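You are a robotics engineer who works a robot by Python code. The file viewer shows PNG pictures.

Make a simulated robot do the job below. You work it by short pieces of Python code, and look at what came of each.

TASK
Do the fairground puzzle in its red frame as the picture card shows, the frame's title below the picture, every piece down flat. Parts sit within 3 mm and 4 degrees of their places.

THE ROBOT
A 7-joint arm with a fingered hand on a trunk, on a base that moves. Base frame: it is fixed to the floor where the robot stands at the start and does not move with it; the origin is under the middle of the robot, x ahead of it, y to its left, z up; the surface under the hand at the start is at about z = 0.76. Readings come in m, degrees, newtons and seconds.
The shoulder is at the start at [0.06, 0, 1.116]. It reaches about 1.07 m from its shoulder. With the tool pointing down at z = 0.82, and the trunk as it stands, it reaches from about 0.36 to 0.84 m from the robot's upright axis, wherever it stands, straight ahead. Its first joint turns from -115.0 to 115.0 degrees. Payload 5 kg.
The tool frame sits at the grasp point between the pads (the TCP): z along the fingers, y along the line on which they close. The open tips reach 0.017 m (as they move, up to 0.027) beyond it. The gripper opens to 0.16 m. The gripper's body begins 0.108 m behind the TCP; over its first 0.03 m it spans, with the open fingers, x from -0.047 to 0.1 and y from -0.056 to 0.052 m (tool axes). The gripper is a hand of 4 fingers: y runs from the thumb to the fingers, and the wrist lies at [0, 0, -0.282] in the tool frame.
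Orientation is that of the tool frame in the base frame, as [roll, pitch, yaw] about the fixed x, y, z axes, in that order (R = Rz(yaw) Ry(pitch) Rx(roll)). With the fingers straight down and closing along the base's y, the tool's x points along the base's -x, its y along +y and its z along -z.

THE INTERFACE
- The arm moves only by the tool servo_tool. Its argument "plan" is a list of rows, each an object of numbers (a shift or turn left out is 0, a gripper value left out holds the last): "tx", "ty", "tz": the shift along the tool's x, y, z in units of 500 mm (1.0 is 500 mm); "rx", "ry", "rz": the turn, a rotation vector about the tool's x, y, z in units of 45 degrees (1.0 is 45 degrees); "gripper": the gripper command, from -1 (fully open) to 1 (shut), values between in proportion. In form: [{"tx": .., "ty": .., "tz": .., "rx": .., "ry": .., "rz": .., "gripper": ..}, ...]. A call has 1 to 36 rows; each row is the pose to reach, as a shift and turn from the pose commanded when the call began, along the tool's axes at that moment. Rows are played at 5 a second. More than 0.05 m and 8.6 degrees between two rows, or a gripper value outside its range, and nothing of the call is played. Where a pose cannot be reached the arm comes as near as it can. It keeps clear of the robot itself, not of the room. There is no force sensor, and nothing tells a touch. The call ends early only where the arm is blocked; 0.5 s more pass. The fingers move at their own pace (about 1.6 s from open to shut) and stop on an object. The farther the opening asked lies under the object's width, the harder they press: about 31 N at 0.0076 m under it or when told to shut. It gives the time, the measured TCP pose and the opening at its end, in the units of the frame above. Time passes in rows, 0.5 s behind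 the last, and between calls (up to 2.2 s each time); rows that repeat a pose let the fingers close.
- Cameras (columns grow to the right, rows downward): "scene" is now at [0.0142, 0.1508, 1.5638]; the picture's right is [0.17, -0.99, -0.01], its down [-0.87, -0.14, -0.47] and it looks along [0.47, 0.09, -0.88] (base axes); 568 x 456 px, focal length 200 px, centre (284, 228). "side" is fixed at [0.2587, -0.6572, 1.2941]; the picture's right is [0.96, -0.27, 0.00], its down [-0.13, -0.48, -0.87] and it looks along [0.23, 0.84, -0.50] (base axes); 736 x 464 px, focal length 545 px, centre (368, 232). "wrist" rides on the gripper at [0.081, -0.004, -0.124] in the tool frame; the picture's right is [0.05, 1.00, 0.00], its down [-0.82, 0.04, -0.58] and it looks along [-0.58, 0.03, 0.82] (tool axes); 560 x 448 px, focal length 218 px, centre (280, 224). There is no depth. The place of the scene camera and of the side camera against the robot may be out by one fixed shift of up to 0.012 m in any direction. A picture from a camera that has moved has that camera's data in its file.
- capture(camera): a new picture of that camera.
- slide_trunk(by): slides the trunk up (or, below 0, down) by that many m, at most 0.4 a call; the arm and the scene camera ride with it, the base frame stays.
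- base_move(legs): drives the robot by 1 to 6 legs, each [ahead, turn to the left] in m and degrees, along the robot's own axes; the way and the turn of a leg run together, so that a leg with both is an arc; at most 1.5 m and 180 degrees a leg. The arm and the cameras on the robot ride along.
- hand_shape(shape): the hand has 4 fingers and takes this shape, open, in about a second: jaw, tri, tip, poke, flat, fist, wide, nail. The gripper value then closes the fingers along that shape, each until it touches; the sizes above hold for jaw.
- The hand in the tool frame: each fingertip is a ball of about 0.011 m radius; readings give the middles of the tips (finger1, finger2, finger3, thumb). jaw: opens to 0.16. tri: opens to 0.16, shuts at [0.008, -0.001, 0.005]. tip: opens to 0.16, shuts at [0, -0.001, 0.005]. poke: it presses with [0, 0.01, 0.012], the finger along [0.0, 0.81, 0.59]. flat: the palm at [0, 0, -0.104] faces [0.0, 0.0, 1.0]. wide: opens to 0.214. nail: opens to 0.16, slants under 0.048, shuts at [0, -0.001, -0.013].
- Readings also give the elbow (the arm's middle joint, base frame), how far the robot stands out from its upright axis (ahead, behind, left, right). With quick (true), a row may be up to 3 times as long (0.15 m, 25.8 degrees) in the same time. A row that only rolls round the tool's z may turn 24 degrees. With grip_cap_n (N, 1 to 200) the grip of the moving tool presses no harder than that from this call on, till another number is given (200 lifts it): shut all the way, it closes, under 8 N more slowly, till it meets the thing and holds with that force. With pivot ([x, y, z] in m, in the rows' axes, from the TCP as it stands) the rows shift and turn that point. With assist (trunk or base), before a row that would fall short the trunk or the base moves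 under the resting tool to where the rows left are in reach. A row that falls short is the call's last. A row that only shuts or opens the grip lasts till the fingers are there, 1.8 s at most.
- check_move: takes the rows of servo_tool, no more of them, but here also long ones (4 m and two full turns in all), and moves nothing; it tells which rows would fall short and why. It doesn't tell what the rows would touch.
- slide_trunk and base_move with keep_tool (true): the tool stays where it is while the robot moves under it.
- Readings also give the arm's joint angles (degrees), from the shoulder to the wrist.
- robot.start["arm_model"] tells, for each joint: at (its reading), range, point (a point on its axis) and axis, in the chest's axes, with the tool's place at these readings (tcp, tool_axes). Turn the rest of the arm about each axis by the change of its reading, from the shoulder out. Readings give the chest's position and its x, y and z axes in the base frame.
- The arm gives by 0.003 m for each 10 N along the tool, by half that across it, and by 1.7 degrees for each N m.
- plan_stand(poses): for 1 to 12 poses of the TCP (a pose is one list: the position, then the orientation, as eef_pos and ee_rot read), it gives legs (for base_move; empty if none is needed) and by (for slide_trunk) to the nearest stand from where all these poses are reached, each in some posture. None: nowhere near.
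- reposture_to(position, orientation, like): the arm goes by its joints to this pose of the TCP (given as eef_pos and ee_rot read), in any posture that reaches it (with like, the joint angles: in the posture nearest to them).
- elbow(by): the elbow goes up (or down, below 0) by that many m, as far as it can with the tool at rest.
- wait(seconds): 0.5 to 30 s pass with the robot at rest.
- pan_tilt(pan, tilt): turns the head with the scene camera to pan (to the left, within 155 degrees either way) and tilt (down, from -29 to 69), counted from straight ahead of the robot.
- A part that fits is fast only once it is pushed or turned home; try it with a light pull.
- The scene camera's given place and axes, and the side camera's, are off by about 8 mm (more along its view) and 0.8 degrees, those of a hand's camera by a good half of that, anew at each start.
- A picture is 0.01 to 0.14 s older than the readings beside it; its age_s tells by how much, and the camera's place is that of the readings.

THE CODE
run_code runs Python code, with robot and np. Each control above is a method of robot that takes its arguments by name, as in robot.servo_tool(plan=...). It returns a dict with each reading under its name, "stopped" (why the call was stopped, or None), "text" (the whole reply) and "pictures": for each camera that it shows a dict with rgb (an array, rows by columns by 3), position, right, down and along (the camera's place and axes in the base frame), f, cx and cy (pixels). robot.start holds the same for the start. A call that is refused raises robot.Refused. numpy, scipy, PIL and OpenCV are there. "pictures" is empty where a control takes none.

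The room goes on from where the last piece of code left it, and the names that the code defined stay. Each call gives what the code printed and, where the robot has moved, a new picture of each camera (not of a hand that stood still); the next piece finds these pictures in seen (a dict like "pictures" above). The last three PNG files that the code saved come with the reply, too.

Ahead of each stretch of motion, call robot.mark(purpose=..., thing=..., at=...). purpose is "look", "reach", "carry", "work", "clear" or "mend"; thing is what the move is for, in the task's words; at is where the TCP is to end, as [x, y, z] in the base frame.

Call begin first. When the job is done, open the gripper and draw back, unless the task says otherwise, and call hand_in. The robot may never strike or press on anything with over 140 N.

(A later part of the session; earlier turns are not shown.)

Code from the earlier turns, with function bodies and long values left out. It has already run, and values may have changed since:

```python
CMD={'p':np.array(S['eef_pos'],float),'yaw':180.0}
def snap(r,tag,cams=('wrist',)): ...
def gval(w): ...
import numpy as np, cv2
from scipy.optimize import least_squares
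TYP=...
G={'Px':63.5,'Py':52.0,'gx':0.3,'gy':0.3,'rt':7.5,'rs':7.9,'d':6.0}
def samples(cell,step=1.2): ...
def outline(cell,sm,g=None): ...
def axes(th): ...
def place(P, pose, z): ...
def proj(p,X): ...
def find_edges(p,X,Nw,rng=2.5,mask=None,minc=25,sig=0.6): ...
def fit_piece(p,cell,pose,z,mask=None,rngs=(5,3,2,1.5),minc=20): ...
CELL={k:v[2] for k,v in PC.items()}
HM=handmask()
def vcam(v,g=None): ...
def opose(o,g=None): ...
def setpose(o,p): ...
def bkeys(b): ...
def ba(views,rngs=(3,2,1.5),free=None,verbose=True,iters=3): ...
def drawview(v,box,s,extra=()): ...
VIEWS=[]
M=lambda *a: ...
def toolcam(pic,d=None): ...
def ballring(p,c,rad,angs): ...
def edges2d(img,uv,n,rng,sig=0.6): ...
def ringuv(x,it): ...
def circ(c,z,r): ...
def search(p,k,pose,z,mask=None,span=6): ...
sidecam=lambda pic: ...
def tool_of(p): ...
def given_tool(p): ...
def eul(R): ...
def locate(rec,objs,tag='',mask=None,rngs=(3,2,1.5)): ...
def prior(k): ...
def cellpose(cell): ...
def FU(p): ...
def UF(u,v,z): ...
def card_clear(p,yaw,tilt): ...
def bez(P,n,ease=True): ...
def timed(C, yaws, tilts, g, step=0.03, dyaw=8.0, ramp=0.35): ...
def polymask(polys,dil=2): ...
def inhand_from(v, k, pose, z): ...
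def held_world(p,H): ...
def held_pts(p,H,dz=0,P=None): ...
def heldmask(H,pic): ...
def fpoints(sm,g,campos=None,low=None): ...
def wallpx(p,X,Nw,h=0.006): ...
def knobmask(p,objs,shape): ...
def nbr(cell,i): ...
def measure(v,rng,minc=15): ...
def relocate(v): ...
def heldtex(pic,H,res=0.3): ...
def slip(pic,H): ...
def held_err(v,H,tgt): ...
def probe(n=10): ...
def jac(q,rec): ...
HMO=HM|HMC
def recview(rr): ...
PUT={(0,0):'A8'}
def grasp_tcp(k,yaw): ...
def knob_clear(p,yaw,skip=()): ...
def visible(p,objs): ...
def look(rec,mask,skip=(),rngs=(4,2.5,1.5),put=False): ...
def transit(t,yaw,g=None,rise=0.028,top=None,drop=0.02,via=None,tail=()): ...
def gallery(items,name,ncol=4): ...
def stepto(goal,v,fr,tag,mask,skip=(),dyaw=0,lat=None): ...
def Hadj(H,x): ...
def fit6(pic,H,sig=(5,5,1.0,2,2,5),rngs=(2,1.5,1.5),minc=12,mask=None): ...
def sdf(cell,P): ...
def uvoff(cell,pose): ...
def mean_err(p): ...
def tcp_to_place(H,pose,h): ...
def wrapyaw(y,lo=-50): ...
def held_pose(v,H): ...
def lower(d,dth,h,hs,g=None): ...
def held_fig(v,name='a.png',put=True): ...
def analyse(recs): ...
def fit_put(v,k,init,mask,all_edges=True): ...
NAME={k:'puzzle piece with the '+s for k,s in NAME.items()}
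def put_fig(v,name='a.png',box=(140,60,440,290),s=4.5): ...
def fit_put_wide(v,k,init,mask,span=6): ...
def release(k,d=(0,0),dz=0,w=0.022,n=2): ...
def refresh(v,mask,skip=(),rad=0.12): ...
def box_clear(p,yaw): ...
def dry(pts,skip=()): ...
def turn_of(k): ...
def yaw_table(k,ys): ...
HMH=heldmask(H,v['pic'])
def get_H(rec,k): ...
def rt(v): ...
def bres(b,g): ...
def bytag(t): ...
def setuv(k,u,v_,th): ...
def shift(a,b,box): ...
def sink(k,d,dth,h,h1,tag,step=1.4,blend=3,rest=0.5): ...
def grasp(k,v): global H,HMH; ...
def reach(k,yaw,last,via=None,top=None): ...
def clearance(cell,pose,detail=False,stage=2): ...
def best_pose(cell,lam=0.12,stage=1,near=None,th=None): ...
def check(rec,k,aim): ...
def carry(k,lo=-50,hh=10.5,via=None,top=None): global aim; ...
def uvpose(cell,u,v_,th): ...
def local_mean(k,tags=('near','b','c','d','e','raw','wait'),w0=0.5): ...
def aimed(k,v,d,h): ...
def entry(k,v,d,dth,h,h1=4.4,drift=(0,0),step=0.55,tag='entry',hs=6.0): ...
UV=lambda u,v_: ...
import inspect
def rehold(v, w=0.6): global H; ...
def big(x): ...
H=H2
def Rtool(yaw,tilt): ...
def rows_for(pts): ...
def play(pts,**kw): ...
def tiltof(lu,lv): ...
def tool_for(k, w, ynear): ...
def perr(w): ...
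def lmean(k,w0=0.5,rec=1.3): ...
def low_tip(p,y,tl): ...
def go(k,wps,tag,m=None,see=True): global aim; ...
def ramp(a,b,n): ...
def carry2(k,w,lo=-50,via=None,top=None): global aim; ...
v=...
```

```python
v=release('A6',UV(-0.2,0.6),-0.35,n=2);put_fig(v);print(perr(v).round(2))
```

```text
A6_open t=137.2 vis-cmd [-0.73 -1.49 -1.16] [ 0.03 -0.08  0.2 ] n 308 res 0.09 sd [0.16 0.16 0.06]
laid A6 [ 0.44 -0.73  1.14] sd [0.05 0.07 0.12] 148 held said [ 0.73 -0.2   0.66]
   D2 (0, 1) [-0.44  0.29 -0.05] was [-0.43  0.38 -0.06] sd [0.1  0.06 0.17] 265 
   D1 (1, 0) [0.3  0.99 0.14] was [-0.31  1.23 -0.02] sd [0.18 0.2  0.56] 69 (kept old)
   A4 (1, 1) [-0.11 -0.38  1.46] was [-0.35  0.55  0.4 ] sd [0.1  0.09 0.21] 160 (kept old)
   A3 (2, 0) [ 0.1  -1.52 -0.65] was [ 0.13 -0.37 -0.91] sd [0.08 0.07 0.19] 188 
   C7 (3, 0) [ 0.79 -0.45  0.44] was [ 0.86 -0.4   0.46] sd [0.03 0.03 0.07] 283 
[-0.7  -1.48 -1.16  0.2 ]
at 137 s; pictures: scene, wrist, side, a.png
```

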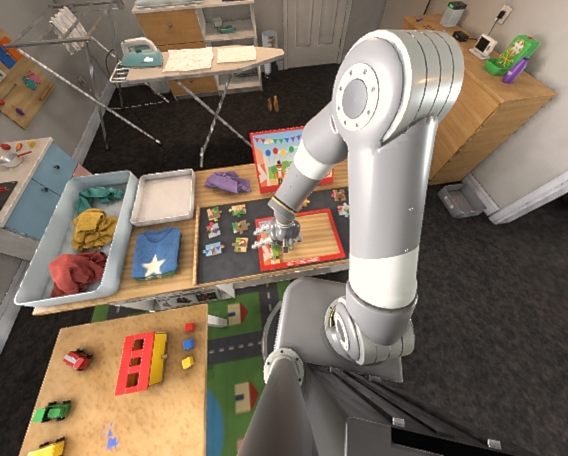

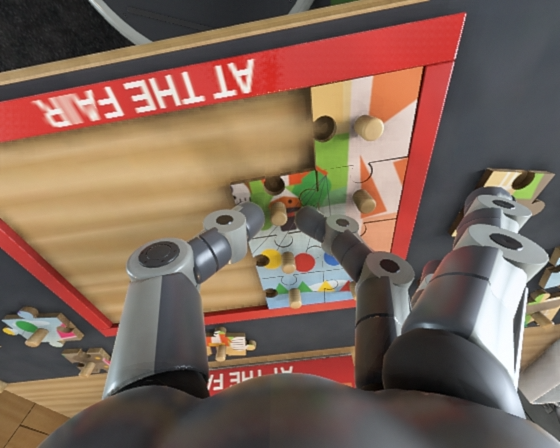

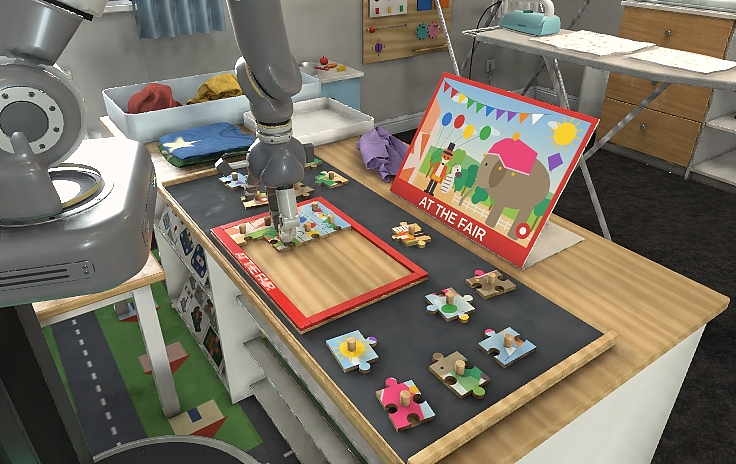

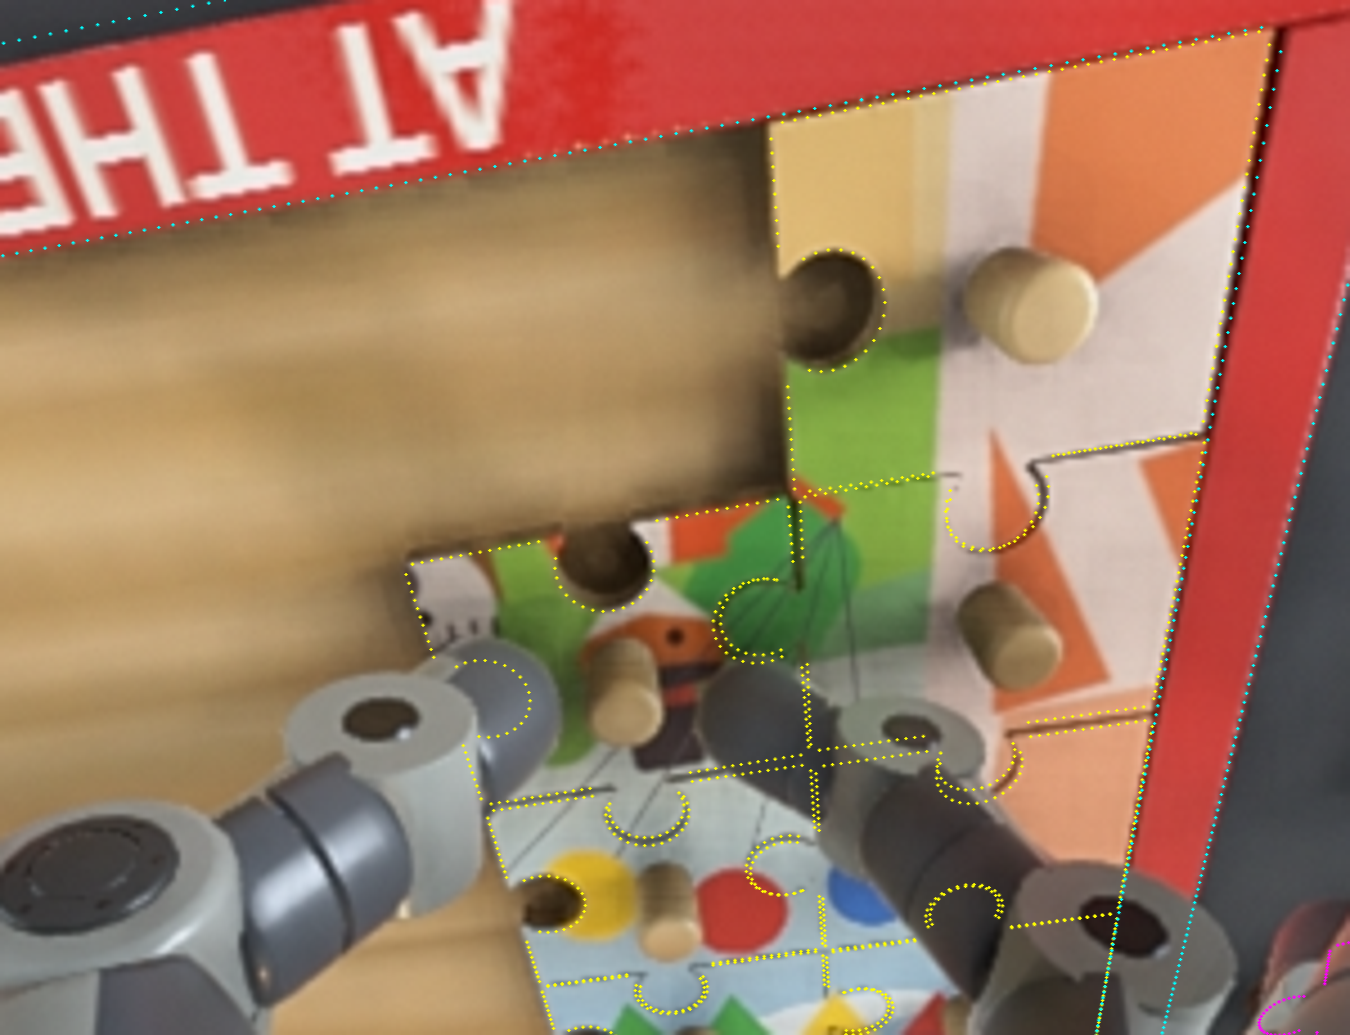

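```python
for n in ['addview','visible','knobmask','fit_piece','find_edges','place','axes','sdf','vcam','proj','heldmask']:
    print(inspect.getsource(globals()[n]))
print([(w['id'],w['tag'],w['cam'] if 'cam' in w else None) for w in VIEWS]);print(VIEWS[-1].keys())
```

```text
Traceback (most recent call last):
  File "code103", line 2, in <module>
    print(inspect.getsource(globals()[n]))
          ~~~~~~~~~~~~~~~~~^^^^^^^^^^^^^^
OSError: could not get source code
at 137 s; pictures: none, as the robot has not moved
```

```python
from scipy.ndimage import map_coordinates
TS=0.4
gx_,gy_=np.meshgrid(np.arange(-46,46.01,TS),np.arange(-40,40.01,TS));TP=np.c_[gx_.ravel(),gy_.ravel()]
def rect(p,pose,z,mask):
    uv=proj(p,place(TP,pose,z)).reshape(gx_.shape+(2,)).astype(np.float32)
    im=cv2.remap(p['rgb'].astype(np.float32),uv[...,0],uv[...,1],cv2.INTER_CUBIC)
    ok=(uv[...,0]>2)&(uv[...,0]<557)&(uv[...,1]>2)&(uv[...,1]<445)&~cv2.remap(mask.astype(np.uint8),uv[...,0],uv[...,1],cv2.INTER_NEAREST).astype(bool)
    c=uv[100,115];J=np.c_[uv[100,116]-c,uv[101,115]-c]/TS
    return np.log(np.maximum(im,0)+20),ok,np.linalg.svd(J)[1],np.linalg.inv(J.T@J)
SRC={}
def sources(k):
    if k in SRC: return SRC[k]
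    out=[];inside=(sdf(CELL[k],TP)<-1.8).reshape(gx_.shape)
    for w in VIEWS:
        if w['kind']!='wrist' or ('mat',k) not in w['objs']: continue
        p=vcam(w);mk=w['mask'] if w['mask'] is not None else np.zeros((448,560),bool)
        o=opose(('mat',k))
        if not visible(p,[('mat',k)]):continue
        try: c=fit_piece(p,CELL[k],o,G['zm'],mk,rngs=(2,1.5))
        except Exception: continue
        if c[2]<70 or c[1]>0.2 or np.linalg.norm((c[0]-o)[:2])>0.7 or abs(c[0][2]-o[2])>0.8: continue
        ps=0.5*(c[0]+o);old=o.copy()
        im,ok,sv,C=rect(p,ps,G['zm'],mk|knobmask(p,[('mat',k)],(448,560)));ok&=inside
        out.append(dict(im=im,ok=ok,C=C,score=ok.sum()*sv[1]**2*sv[0],id=w['id'],sv=sv))
    out.sort(key=lambda s:-s['score']);SRC[k]=out[:4];return SRC[k]
def gblur(x,C):
    # anisotropic blur with covariance C (mm^2)
    C=C/TS**2+0.15*np.eye(2);r=int(np.ceil(3*np.sqrt(np.linalg.eigvalsh(C)[1])));a,b=np.meshgrid(np.arange(-r,r+1),np.arange(-r,r+1));Ci=np.linalg.inv(C)
    K=np.exp(-0.5*(Ci[0,0]*a*a+2*Ci[0,1]*a*b+Ci[1,1]*b*b));return cv2.filter2D(x,-1,(K/K.sum()).astype(np.float32))
def dog(im,m,C):
    mf=m.astype(np.float32);a=gblur(im*mf[...,None],C)/np.maximum(gblur(mf,C),1e-3)[...,None]
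    b=cv2.GaussianBlur(im*mf[...,None],(0,0),3/TS)/np.maximum(cv2.GaussianBlur(mf,(0,0),3/TS),1e-3)[...,None]
    d=a-b;l=d.mean(2,keepdims=True);return d-0.5*l
def fit_tex(v,k,pose,mask,it=5):
    p=vcam(v);pose=np.array(pose,float);S=sources(k);info=np.zeros((3,3))
    if not S: return pose,info
    for i in range(it):
        old=opose(('put',k));setpose(('put',k),pose);mk=mask|knobmask(p,[('put',j) for j in PUT.values()],(448,560));setpose(('put',k),old)
        im,ok,sv,Cq=rect(p,pose,G['zp'],mk);info=np.zeros((3,3));g=np.zeros(3)
        for s in S:
            m=ok&s['ok']
            if m.sum()<600: continue
            A=dog(s['im'],m,0.45*Cq+0.05*np.eye(2));B=dog(im,m,0.45*s['C']+0.05*np.eye(2));e=cv2.erode(m.astype(np.uint8),np.ones((5,5),np.uint8)).astype(bool)
            if e.sum()<300: continue
            gain=np.clip(np.sqrt((A[e]**2).sum()/(B[e]**2).sum()),0.6,1.6);B=B*gain
            dy,dx=np.gradient(0.5*(A+B),TS,axis=(0,1))
            J=np.stack([dx,dy,np.radians(-gy_[...,None]*dx+gx_[...,None]*dy)],-1)[e].reshape(-1,3);r=(A-B)[e].ravel()
            sc=max(0.012,1.5*np.sqrt(np.mean(r**2)));w=1/(1+(r/(1.5*sc))**2)/sc**2/45/len(S)
            info+=(J*w[:,None]).T@J;g+=(J*w[:,None]).T@r
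        x=np.linalg.solve(info+np.diag([1,1,1])*0.5,g);x=np.clip(x,-0.8,0.8)
        pose=pose+np.r_[x[:2]@axes(pose[2])[:,:2],x[2]]
        if abs(x).max()<0.015:break
    Rm=np.eye(3);Rm[:2,:2]=axes(pose[2])[:,:2]
    return pose,Rm.T@info@Rm
for k in PUT.values(): print(k,[(s['id'],int(s['score']),s['sv'].round(2)) for s in sources(k)])
setuv('A3',0.1,-0.35,-0.8)
for vid in(57,60,64,67,70,71):
    w=VIEWS[vid];print(w['tag']);mk=w['mask']
    for c,k in PUT.items():
        if (k=='A6' and vid<71) or (k=='C7' and vid<64) or not visible(vcam(w),[('put',k)]):continue
        init=cellpose(c)+np.r_[UV(0,0.5),0];ps,I=fit_tex(w,k,init,HMO if 'open' in w['tag'] else mk,it=8)
        print('   ',k,uvoff(c,ps),'sd',np.sqrt(np.diag(np.linalg.inv(I+1e-3*np.eye(3)))).round(2))
```

```text
A8 [(6, 10487, array([1.18, 1.05], dtype=float32)), (7, 7533, array([1.27, 1.09], dtype=float32))]
D2 [(17, 10082, array([1.16, 1.04], dtype=float32)), (18, 9130, array([1.2 , 1.05], dtype=float32)), (19, 8595, array([1.21, 1.06], dtype=float32)), (20, 7107, array([1.26, 1.08], dtype=float32))]
D1 []
A4 [(11, 28804, array([2.12, 1.48], dtype=float32)), (10, 15895, array([1.71, 1.08], dtype=float32)), (45, 6807, array([1.15, 1.02], dtype=float32)), (28, 3358, array([0.9 , 0.58], dtype=float32))]
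A3 [(16, 94896, array([2.31, 1.64], dtype=float32)), (12, 79841, array([2.15, 1.55], dtype=float32)), (11, 37719, array([1.61, 1.23], dtype=float32)), (46, 20119, array([1.48, 1.02], dtype=float32))]
C7 [(58, 9727, array([1.15, 1.03], dtype=float32))]
A6 [(58, 25869, array([2.36, 1.18], dtype=float32)), (6, 15539, array([1.86, 0.97], dtype=float32)), (9, 15538, array([1.69, 0.94], dtype=float32)), (8, 13269, array([2.17, 1.05], dtype=float32))]
A3_open
    A8 [-0.57  0.09  0.52] sd [0.05 0.07 0.21]
    D2 [-1.37  0.89  0.13] sd [0.08 0.05 0.21]
    D1 [0.  0.5 0. ] sd [31.62 31.62 31.62]
    A4 [-1.39  1.    0.44] sd [0.06 0.06 0.2 ]
    A3 [-1.    1.77  0.42] sd [0.09 0.06 0.25]
C7_near
    D1 [0.  0.5 0. ] sd [31.62 31.62 31.62]
    A4 [-1.54  0.59  1.09] sd [0.09 0.13 0.3 ]
    A3 [-0.89  1.71 -0.11] sd [0.03 0.03 0.07]
C7_open
    D1 [0.  0.5 0. ] sd [31.62 31.62 31.62]
    A4 [-1.64  0.45  1.12] sd [0.09 0.14 0.31]
    A3 [-0.34  2.    0.67] sd [0.02 0.02 0.06]
    C7 [ 0.72 -0.54  0.21] sd [0.09 0.09 0.18]
A6_near
    A8 [ 0.74 -1.07  1.72] sd [0.84 0.67 2.39]
    D2 [-0.03 -0.17  0.19] sd [0.1  0.07 0.25]
    D1 [0.  0.5 0. ] sd [31.62 31.62 31.62]
    A4 [-0.14 -0.95  0.43] sd [0.13 0.14 0.4 ]
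    A3 [0.44 1.01 0.59] sd [0.03 0.03 0.08]
    C7 [ 1.47 -1.7   0.19] sd [0.12 0.1  0.21]
A6_set
    A8 [ 0.88 -1.3   2.27] sd [0.2  0.15 0.74]
    D2 [-0.07 -0.09  0.26] sd [0.09 0.06 0.24]
    D1 [0.  0.5 0. ] sd [31.62 31.62 31.62]
    A4 [-0.03 -0.74  0.63] sd [0.11 0.1  0.35]
    A3 [ 0.34 -0.58 -0.77] sd [0.03 0.03 0.07]
    C7 [ 1.46 -1.57  0.31] sd [0.13 0.11 0.23]
A6_open
    A8 [ 0.79 -1.61  3.06] sd [0.22 0.16 0.77]
    D2 [-0.07 -0.13  0.25] sd [0.09 0.06 0.24]
    D1 [0.  0.5 0. ] sd [31.62 31.62 31.62]
    A4 [-0.13 -0.8   0.42] sd [0.11 0.1  0.35]
    A3 [ 0.32 -0.64 -0.84] sd [0.03 0.03 0.07]
    C7 [ 1.36 -1.58  0.23] sd [0.13 0.11 0.22]
    A6 [ 1.08 -1.83  1.25] sd [0.07 0.08 0.19]
at 137 s; pictures: none, as the robot has not moved
```

```python
exec(inspect.getsource(rect).replace(".astype(np.float32)\n    im=",".astype(np.float32)-0.5\n    im="));SRC.clear()
for vid in(57,60,64,67,70,71):
    w=VIEWS[vid];print(w['tag']);mk=w['mask']
    for c,k in PUT.items():
        if (k=='A6' and vid<71) or (k=='C7' and vid<64) or not visible(vcam(w),[('put',k)]) or k in('D1',):continue
        init=cellpose(c)+np.r_[UV(0,0.5),0];ps,I=fit_tex(w,k,init,HMO if 'open' in w['tag'] else mk,it=8)
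        print('   ',k,uvoff(c,ps),'sd',np.sqrt(np.diag(np.linalg.inv(I+1e-3*np.eye(3)))).round(2))
```

```text
A3_open
    A8 [-0.4   0.52  0.48] sd [0.05 0.07 0.22]
    D2 [-0.66  0.22  0.17] sd [0.08 0.05 0.21]
    A4 [-0.67  0.58  0.28] sd [0.04 0.04 0.14]
    A3 [-0.37  1.06  0.4 ] sd [0.09 0.06 0.24]
C7_near
    A4 [-0.53  0.27  0.07] sd [0.1  0.14 0.31]
    A3 [-0.44  0.98 -0.09] sd [0.02 0.03 0.07]
C7_open
    A4 [-0.65  0.17  0.06] sd [0.1  0.15 0.32]
    A3 [0.07 1.28 0.68] sd [0.02 0.02 0.05]
    C7 [ 0.68 -0.49  0.23] sd [0.09 0.09 0.17]
A6_near
    A8 [0.26 0.06 2.45] sd [0.87 0.69 2.51]
    D2 [-0.21  0.29  0.26] sd [0.1  0.07 0.25]
    A4 [-0.24  0.13  0.82] sd [0.1  0.1  0.31]
    A3 [0.2  1.21 0.62] sd [0.03 0.03 0.08]
    C7 [ 0.79 -0.75  0.23] sd [0.12 0.1  0.2 ]
A6_set
    A8 [0.24 0.15 2.69] sd [0.22 0.17 0.84]
    D2 [-0.22  0.27  0.25] sd [0.09 0.06 0.23]
    A4 [-0.22 -0.01  0.47] sd [0.08 0.07 0.24]
    A3 [ 0.1  -0.42 -0.74] sd [0.03 0.03 0.06]
    C7 [ 0.78 -0.65  0.34] sd [0.13 0.11 0.22]
A6_open
    A8 [ 0.1  -0.21  3.56] sd [0.22 0.17 0.85]
    D2 [-0.22  0.24  0.28] sd [0.09 0.06 0.23]
    A4 [-0.26 -0.02  0.2 ] sd [0.07 0.07 0.24]
    A3 [ 0.09 -0.49 -0.83] sd [0.03 0.03 0.06]
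    C7 [ 0.68 -0.66  0.25] sd [0.13 0.11 0.22]
    A6 [ 0.41 -0.74  1.12] sd [0.06 0.08 0.19]
at 137 s; pictures: none, as the robot has not moved
```

```python
def fit_comb(v,k,init,mask,ps0=(0.6,0.6,0.7)):
    p=vcam(v);c=CELL[k];init=np.array(init,float)
    pt,It=fit_tex(v,k,init,mask,it=8)
    It=np.linalg.inv(np.linalg.inv(It+1e-4*np.eye(3))+np.diag([0.07,0.07,0.1])**2);Lt=np.linalg.cholesky(It).T
    sm=samples(c,0.8);P,N=outline(c,sm);free=np.isin(sm[:,0],[i for i in range(4) if TYP[c][i] and nbr(c,i) not in PUT])
    P,N=P[free],N[free];mk=mask|knobmask(p,[('put',j) for j in PUT.values()],(448,560));pose=pt.copy();n_=0
    for rng in(1.5,1.0):
        if len(P): e,n,ok,b=find_edges(p,place(P,pose,G['zp']),N@axes(pose[2]),rng,mk,12);w=np.sqrt(np.minimum(b[ok]/50,1));n_=ok.sum()
        def f(x):
            o=[Lt@(x-pt),(x-init)/np.array(ps0)]
            if n_:
                r=((proj(p,place(P[ok],x,G['zp']))-e[ok])*n[ok]).sum(1)+G[('bias','wrist')];o.append(w*np.sign(r)*np.sqrt(np.log1p((r/0.3)**2))*0.3/0.6)
            return np.concatenate(o)
        s=least_squares(f,pose);pose=s.x
    return pose,np.sqrt(np.diag(np.linalg.inv(s.jac.T@s.jac))),n_,pt
def refresh(v,mask,skip=(),rad=0.11):
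    p=vcam(v)
    for c,j in PUT.items():
        if j in skip or not visible(p,[('put',j)]) or np.linalg.norm(opose(('put',j))[:2]/1000-v['tool'][0][:2])>rad: continue
        o=opose(('put',j));ps,sd,n,pt=fit_comb(v,j,o,mask);good=sd[:2].max()<0.2 and sd[2]<0.4
        if sd[:2].max()<0.45: print('  ',j,c,uvoff(c,ps),'tex',uvoff(c,pt),'was',uvoff(c,o),'sd',sd.round(2),n,'' if good else '(kept old)')
        if good:setpose(('put',j),ps)
def release(k,d=(0,0),dz=0,w=0.022,n=2):
    p0=CMD['p'].copy();p=p0+np.r_[d,dz]/1000
    robot.mark(purpose='clear',thing=NAME[k],at=[float(p[0]),float(p[1]),0.83])
    pts=[] if np.linalg.norm(p-p0)<1e-5 else [(p0+(p-p0)*(i+1)/n,CMD['yaw'],CMD['tilt'],None) for i in range(n)]
    r=play(pts+[(p,CMD['yaw'],CMD['tilt'],gval(w))]);rec=snap(r,k+'_open');v=look(rec,HMH|HM)
    init=held_pose(v,H);setpose(('put',k),init);PUT[CELL[k]]=k
    ps,sd,n,pt=fit_comb(v,k,init,HMO,ps0=(1.5,1.5,1.5));setpose(('put',k),ps);print('laid',k,uvoff(CELL[k],ps),'sd',sd.round(2),n,'held said',uvoff(CELL[k],init))
    refresh(v,HMO,skip=(k,))
    return v
refresh(v,HMO);print(TYP[(2,2)],NAME['C8'])
best_pose((2,2));yaw_table('C8',[109.6,135,160,180,199.6,220])
```

```text
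D2 (0, 1) [-0.3   0.23  0.22] tex [-0.23  0.25  0.3 ] was [-0.44  0.29 -0.05] sd [0.09 0.07 0.18] 77 
   A4 (1, 1) [-0.27  0.02  0.35] tex [-0.26 -0.02  0.2 ] was [-0.35  0.55  0.4 ] sd [0.09 0.08 0.21] 52 
   A3 (2, 0) [ 0.09 -0.49 -0.83] tex [ 0.09 -0.49 -0.83] was [ 0.1  -0.35 -0.8 ] sd [0.07 0.08 0.12] 0 
   C7 (3, 0) [ 0.8  -0.52  0.46] tex [ 0.68 -0.66  0.26] was [ 0.79 -0.45  0.44] sd [0.08 0.07 0.14] 74 
   A6 (2, 1) [ 0.41 -0.73  1.13] tex [ 0.4  -0.75  1.13] was [ 0.44 -0.73  1.14] sd [0.06 0.08 0.14] 86 
(1, 1, -1, -1) puzzle piece with the elephant's eye
aim stage 1 [0.65 0.07 0.45] {'A4': 1.84, 'A6': 0.72}
C8 pick 110: knobs 16 rails 22 card 167 ['place -71: knobs 44 card 238']
C8 pick 135: knobs 6 rails 36 card 169 ['place -45: knobs 35 card 243']
C8 pick 160: knobs 27 rails 28 card 168 ['place -20: knobs 27 card 252']
C8 pick 180: knobs 19 rails 24 card 193 ['place -0: knobs 19 card 240']
C8 pick 200: knobs 47 rails 22 card 229 ['place 19: knobs 15 card 237']
C8 pick 220: knobs 19 rails 24 card 265 ['place 40: knobs 19 card 226']
at 137 s; pictures: none, as the robot has not moved
```

```python
v=reach('C8',199.6,'A6')
```

```text
20 rows; every row is in reach ; card 0.233 rails 0.034 knobs 0.0175 D1
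C8_hover t=142.2 vis-cmd [ 0.22 -0.92 -0.47] [ 0.15 -0.21  0.06] n 725 res 0.09 sd [0.1  0.1  0.06]
piece found [ 0.04 -0.13 -0.16] (np.float64(0.10631356778227072), 119)
at 142 s; pictures: scene, wrist, side
```

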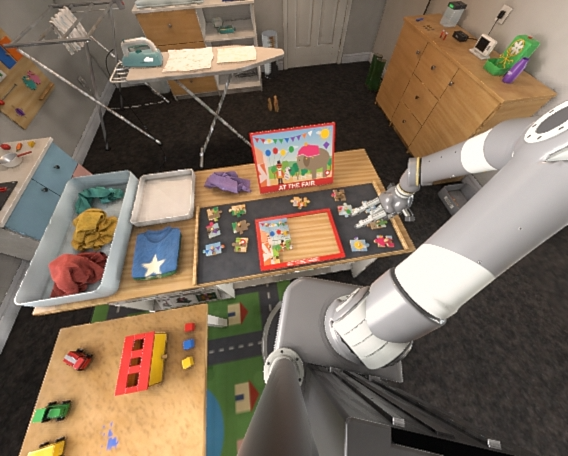

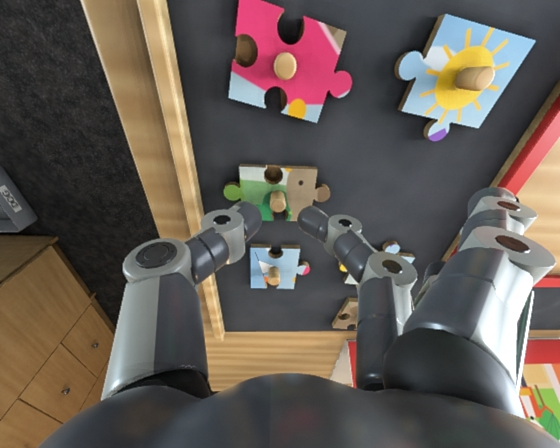

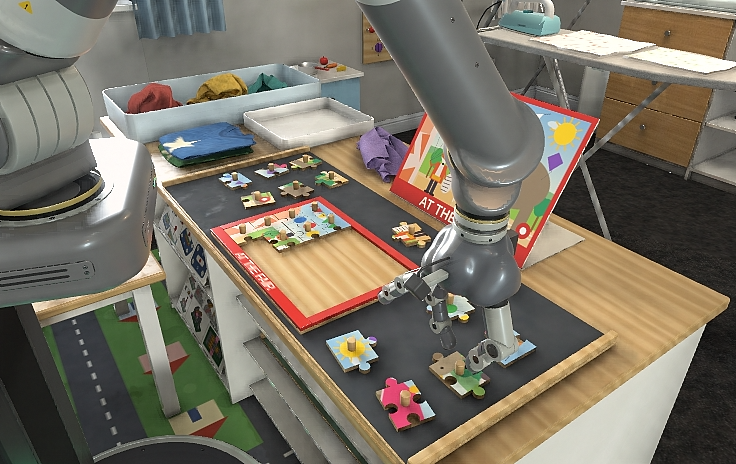

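```python
v=grasp('C8',v);held_fig(v,put=False)
```

```text
width 0.009 [0.0005, 0.0133, 0.0056] [0.0007, -0.0183, 0.004]
C8_shut t=144.8 vis-cmd [ 0.28 -0.9  -0.95] [ 0.16 -0.2   0.07] n 649 res 0.10 sd [0.07 0.09 0.05]
in hand [-0.12 -2.14 20.92] adj [-0.02 -0.06  0.16  0.02  0.55 -0.31] sd [0.05 0.11 0.19 0.51 0.3  0.15] res 0.113 n 157 moved [ 0.17 -0.05  0.54]
at 145 s; pictures: scene, wrist, side, a.png
```

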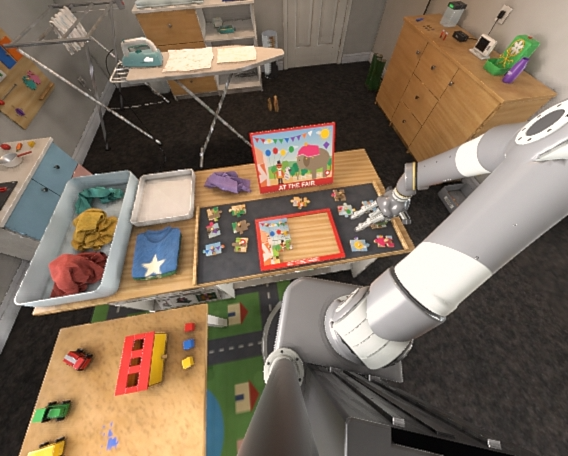

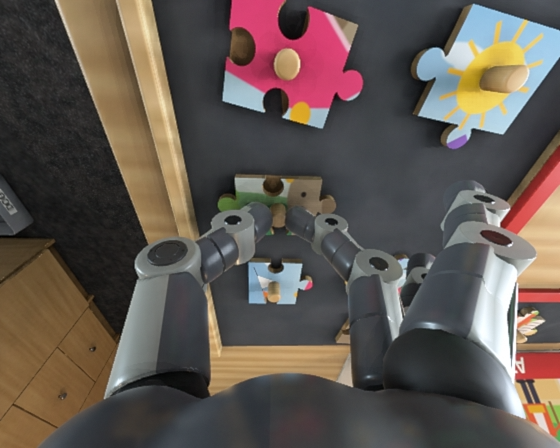

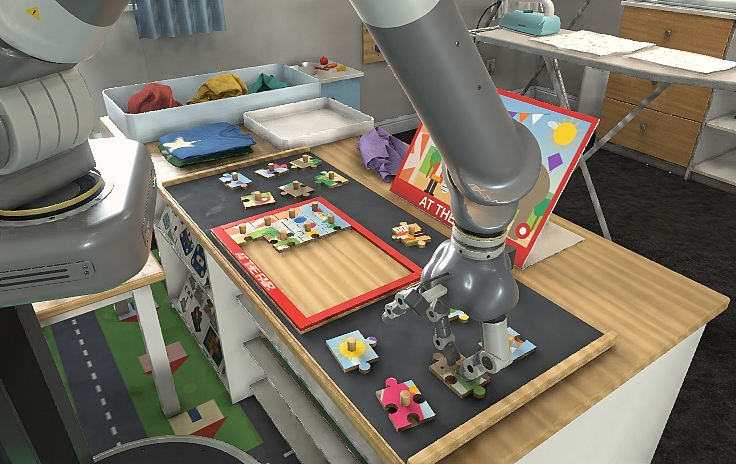

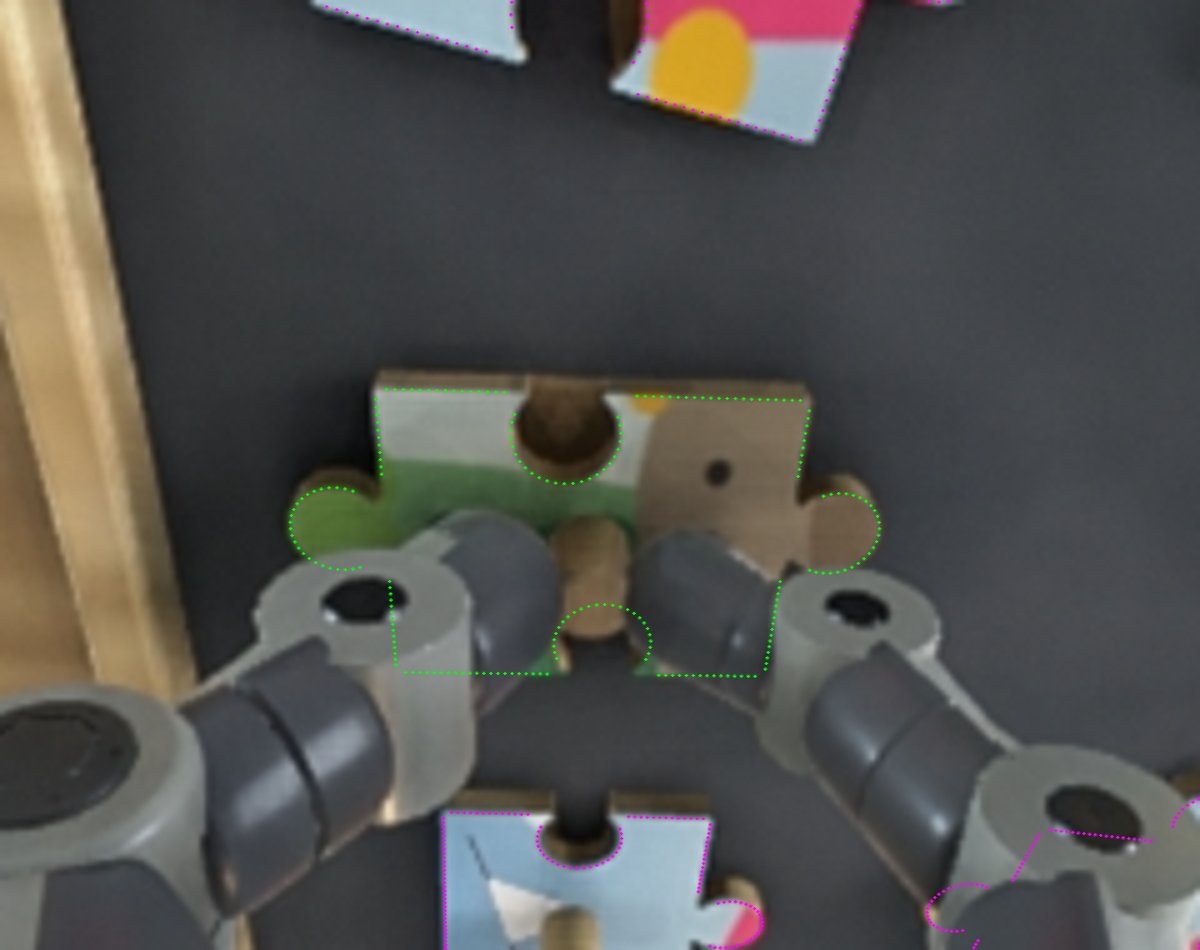

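```python
v=carry2('C8',(0.65,0.05,0.4,10.0));held_fig(v)
```

```text
yaw 19.9 clear at seat (np.float64(0.016766930799000754), 'A6')
31 rows; every row is in reach ; card 0.176 rails 0.027 knobs 0.0237 A6
C8_near t=151.2 vis-cmd [ 1.36 -2.08 -0.08] [-0.02 -0.11  0.23] n 200 res 0.12 sd [0.29 0.29 0.17]
slip [-0.04  0.05  0.1 ] edge fit [-0.04 -0.08 -0.09 -0.42  0.07  0.01] res 0.09
to go (u,v) [-1.87 -0.63] turn -0.23 piece top over seat 10.49 lean u,v [-0.57  0.36]
at [2.52 0.68 0.63] gaps1 {'A6': -0.57} gaps2 
this err [ 1.39 -2.09 -0.08  0.23] [-44.7, 27.0, -15.4, 137.2, 8.8, 20.5, 82.2]
   A4 (1, 1) [ 0.02 -0.03 -0.03] tex [-0.07 -0.05 -0.21] was [-0.27  0.02  0.35] sd [0.06 0.05 0.12] 77 
   A6 (2, 1) [ 0.75 -1.07  1.1 ] tex [ 0.75 -1.09  1.1 ] was [ 0.41 -0.73  1.13] sd [0.07 0.07 0.12] 45
at 151 s; pictures: scene, wrist, side, a.png
```

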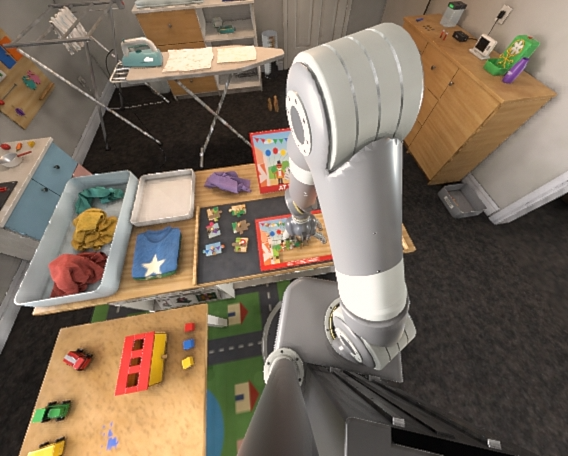

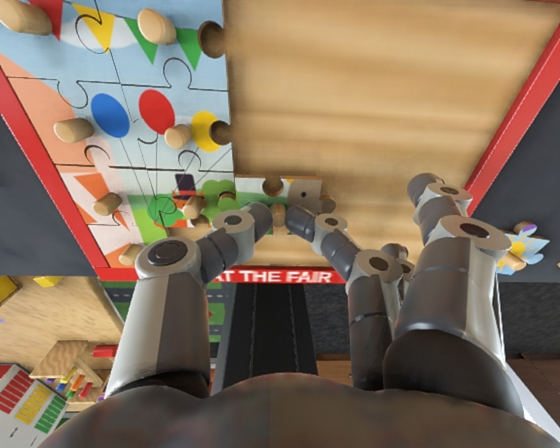

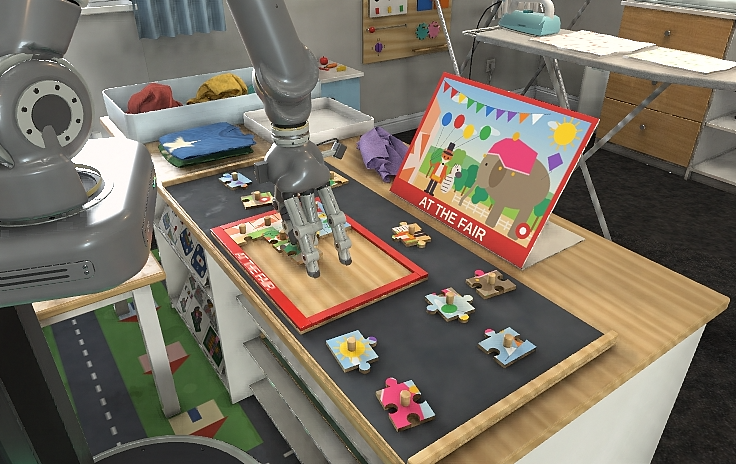

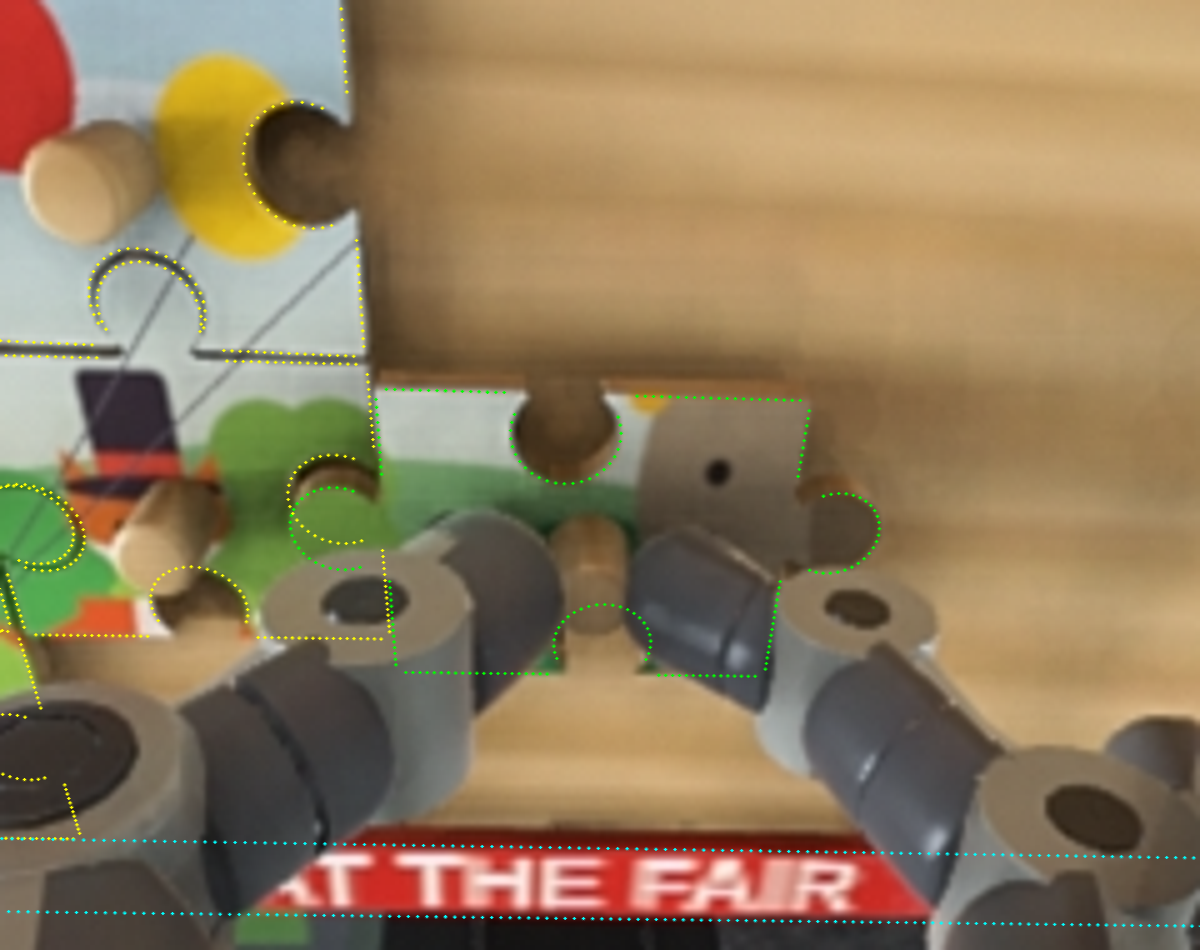

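```python
def bp(k,**kw): return uvoff(CELL[k],best_pose(CELL[k],**kw))
w=bp('C8',lam=0.03)
v=go('C8',[(*w,9.2),(*w,8.3),(*w,7.6)],'b')
```

```text
aim stage 1 [ 0.95 -0.05  0.79] {'A4': 1.9, 'A6': 0.75}
mean err [ 1.07 -1.68 -0.21  0.15]
C8_b t=152.1 vis-cmd [ 1.59 -1.35 -0.42] [ 0.01 -0.22 -0.03] n 207 res 0.11 sd [0.28 0.28 0.17]
slip [-0.04  0.03  0.1 ] edge fit [-0.05 -0.01  0.01 -0.32  0.    0.03] res 0.11
to go (u,v) [ 0.12 -0.67] turn 0.19 piece top over seat 7.39 lean u,v [-0.56  0.47]
at [0.83 0.62 0.6 ] gaps1 {'A4': 1.47, 'A6': 0.03} gaps2 
this err [ 1.66 -1.35 -0.42 -0.03] width 0.009
   A4 (1, 1) [-0.03  0.22 -0.07] tex [-0.12  0.18 -0.25] was [ 0.02 -0.03 -0.03] sd [0.06 0.05 0.12] 76 
   A6 (2, 1) [ 0.68 -0.81  1.06] tex [ 0.67 -0.82  1.06] was [ 0.75 -1.07  1.1 ] sd [0.07 0.07 0.13] 37
at 152 s; pictures: scene, wrist, side
```

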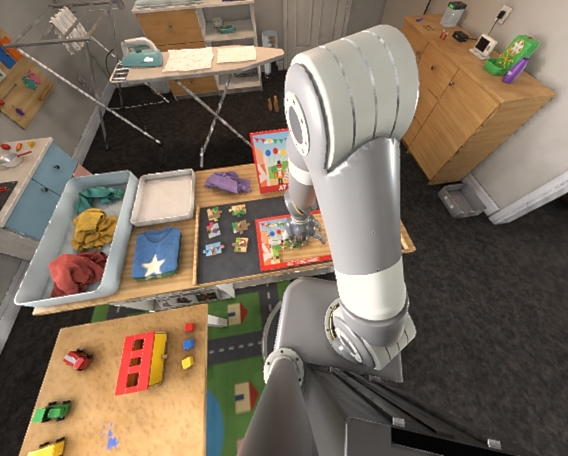

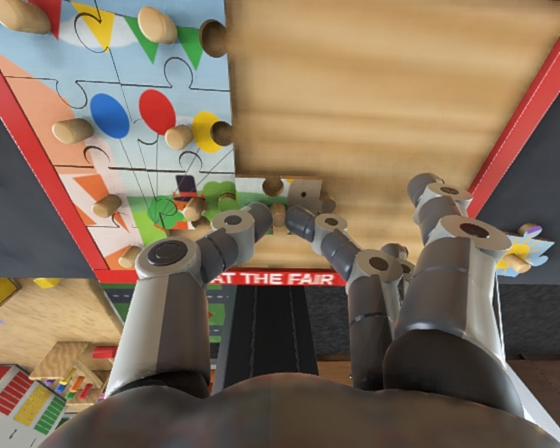

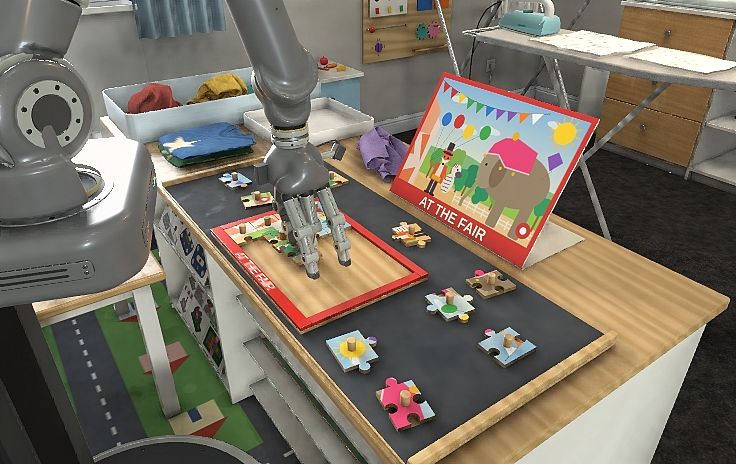

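```python
w=(0.95,0.05,0.55)
v=go('C8',ramp((*w,7.4),(*w,4.2),6),'entry');held_fig(v)
```

```text
mean err [ 1.38 -1.54 -0.3   0.07]
C8_entry t=153.6 vis-cmd [ 0.82 -0.83 -0.68] [-0.03 -0.24  0.09] n 205 res 0.12 sd [0.28 0.28 0.17]
slip [-0.05  0.02  0.15] edge fit [-0.04 -0.03 -0.06 -0.21  0.04  0.01] res 0.10
to go (u,v) [0.82 0.22] turn -0.02 piece top over seat 3.82 lean u,v [-0.52  0.48]
at [ 0.13 -0.17  0.57] gaps1 {'A4': 1.66, 'A6': 0.08} gaps2 
this err [ 0.9  -0.84 -0.68  0.09] width 0.009
   A4 (1, 1) [-0.27  0.52 -0.07] tex [-0.34  0.47 -0.26] was [-0.03  0.22 -0.07] sd [0.06 0.05 0.12] 76 
   A6 (2, 1) [ 0.41 -0.45  0.91] tex [ 0.4  -0.47  0.92] was [ 0.68 -0.81  1.06] sd [0.07 0.07 0.13] 40
at 154 s; pictures: scene, wrist, side, a.png
```

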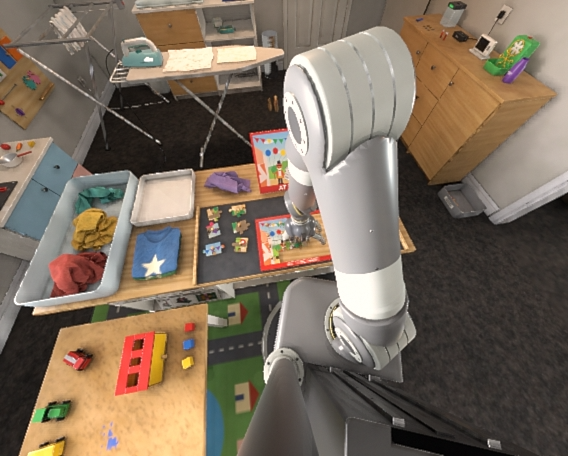

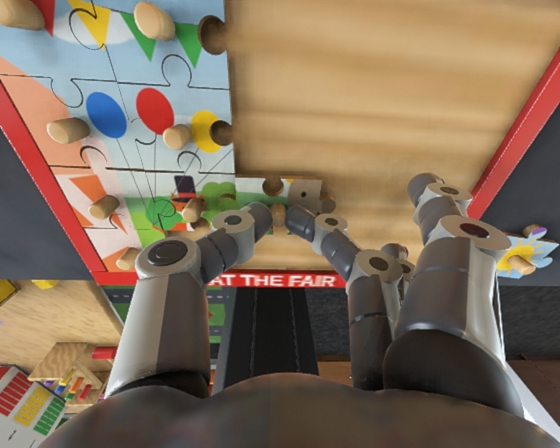

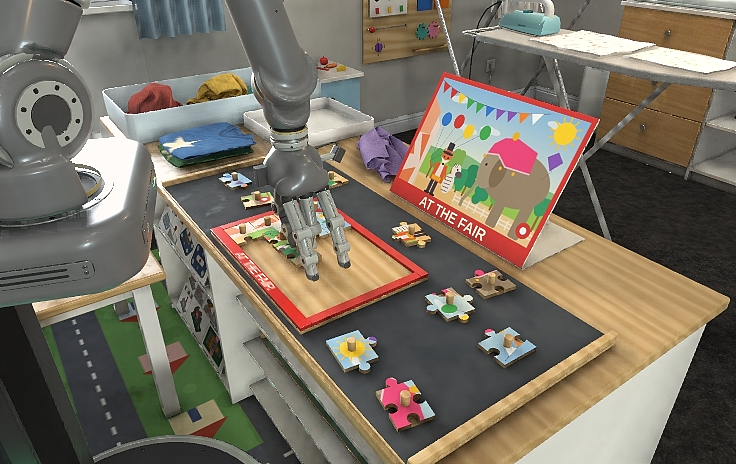

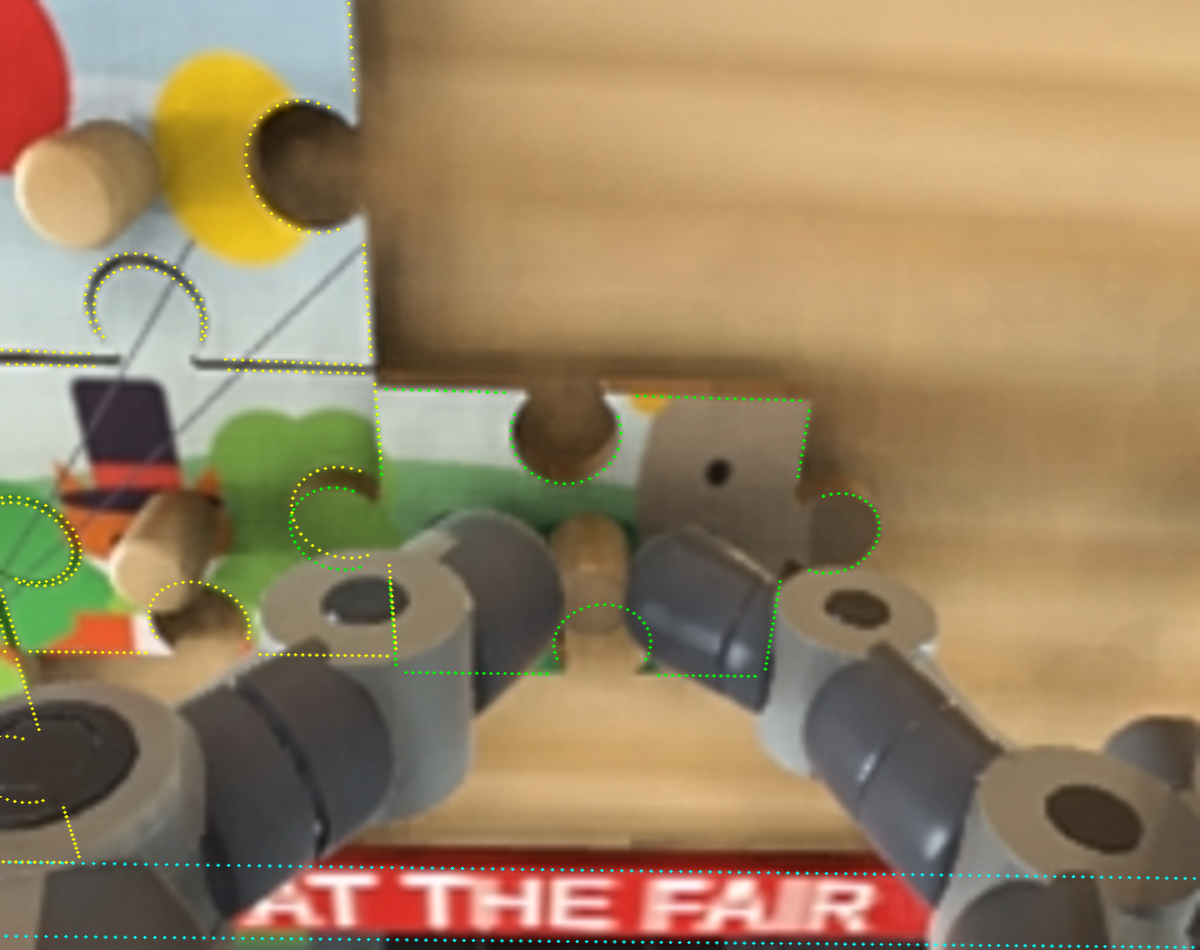

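```python
def release(k,d=(0,0),dz=0,w=0.022,n=2,dy=0):
    p0=CMD['p'].copy();p=p0+np.r_[d,dz]/1000;y0=CMD['yaw']
    robot.mark(purpose='clear',thing=NAME[k],at=[float(p[0]),float(p[1]),0.83])
    pts=[] if np.linalg.norm(p-p0)<1e-5 else [(p0+(p-p0)*(i+1)/n,y0+dy*(i+1)/n,CMD['tilt'],None) for i in range(n)]
    r=play(pts+[(p,y0+dy,CMD['tilt'],gval(w))]);rec=snap(r,k+'_open');v=look(rec,HMH|HM)
    init=held_pose(v,H);setpose(('put',k),init);PUT[CELL[k]]=k
    ps,sd,n,pt=fit_comb(v,k,init,HMO,ps0=(1.5,1.5,1.5));setpose(('put',k),ps);print('laid',k,uvoff(CELL[k],ps),'sd',sd.round(2),n,'held said',uvoff(CELL[k],init))
    refresh(v,HMO,skip=(k,))
    return v
v=release('C8',UV(0.0,0.1),-2.1,n=2,dy=-0.45);put_fig(v)
yaw_table('D7',[0,19.6,40,109.6,135,160,180,199.6])
```

```text
C8_open t=155.5 vis-cmd [ 0.63 -1.47 -0.15] [ 0.09 -0.28  0.01] n 150 res 0.13 sd [0.29 0.3  0.18]
laid C8 [ 1.07 -0.58  0.06] sd [0.06 0.07 0.15] 116 held said [ 0.63 -0.42  0.05]
   A4 (1, 1) [-0.02  0.55 -0.16] tex [-0.12  0.52 -0.36] was [-0.27  0.52 -0.07] sd [0.06 0.05 0.12] 77 
   A6 (2, 1) [ 0.62 -0.49  0.93] tex [ 0.62 -0.51  0.95] was [ 0.41 -0.45  0.91] sd [0.07 0.07 0.13] 15 
D7 pick 0: knobs 1 rails 5 card 288 ['place 188: knobs 45 card 141']
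D7 pick 20: knobs 18 rails 14 card 283 ['place 207: knobs 46 card 174']
D7 pick 40: knobs 1 rails 26 card 289 ['place 228: knobs 29 card 172']
D7 pick 110: knobs 55 rails 15 card 229 ['place -63: knobs 83 card 145']
D7 pick 135: knobs 52 rails 16 card 228 ['place -37: knobs 74 card 153']
D7 pick 160: knobs 76 rails 21 card 250 ['place -12: knobs 39 card 157']
D7 pick 180: knobs 65 rails 27 card 282 ['place 8: knobs 10 card 148']
D7 pick 200: knobs 61 rails 14 card 318 ['place 27: knobs 18 card 148']
at 155 s; pictures: scene, wrist, side, a.png
```

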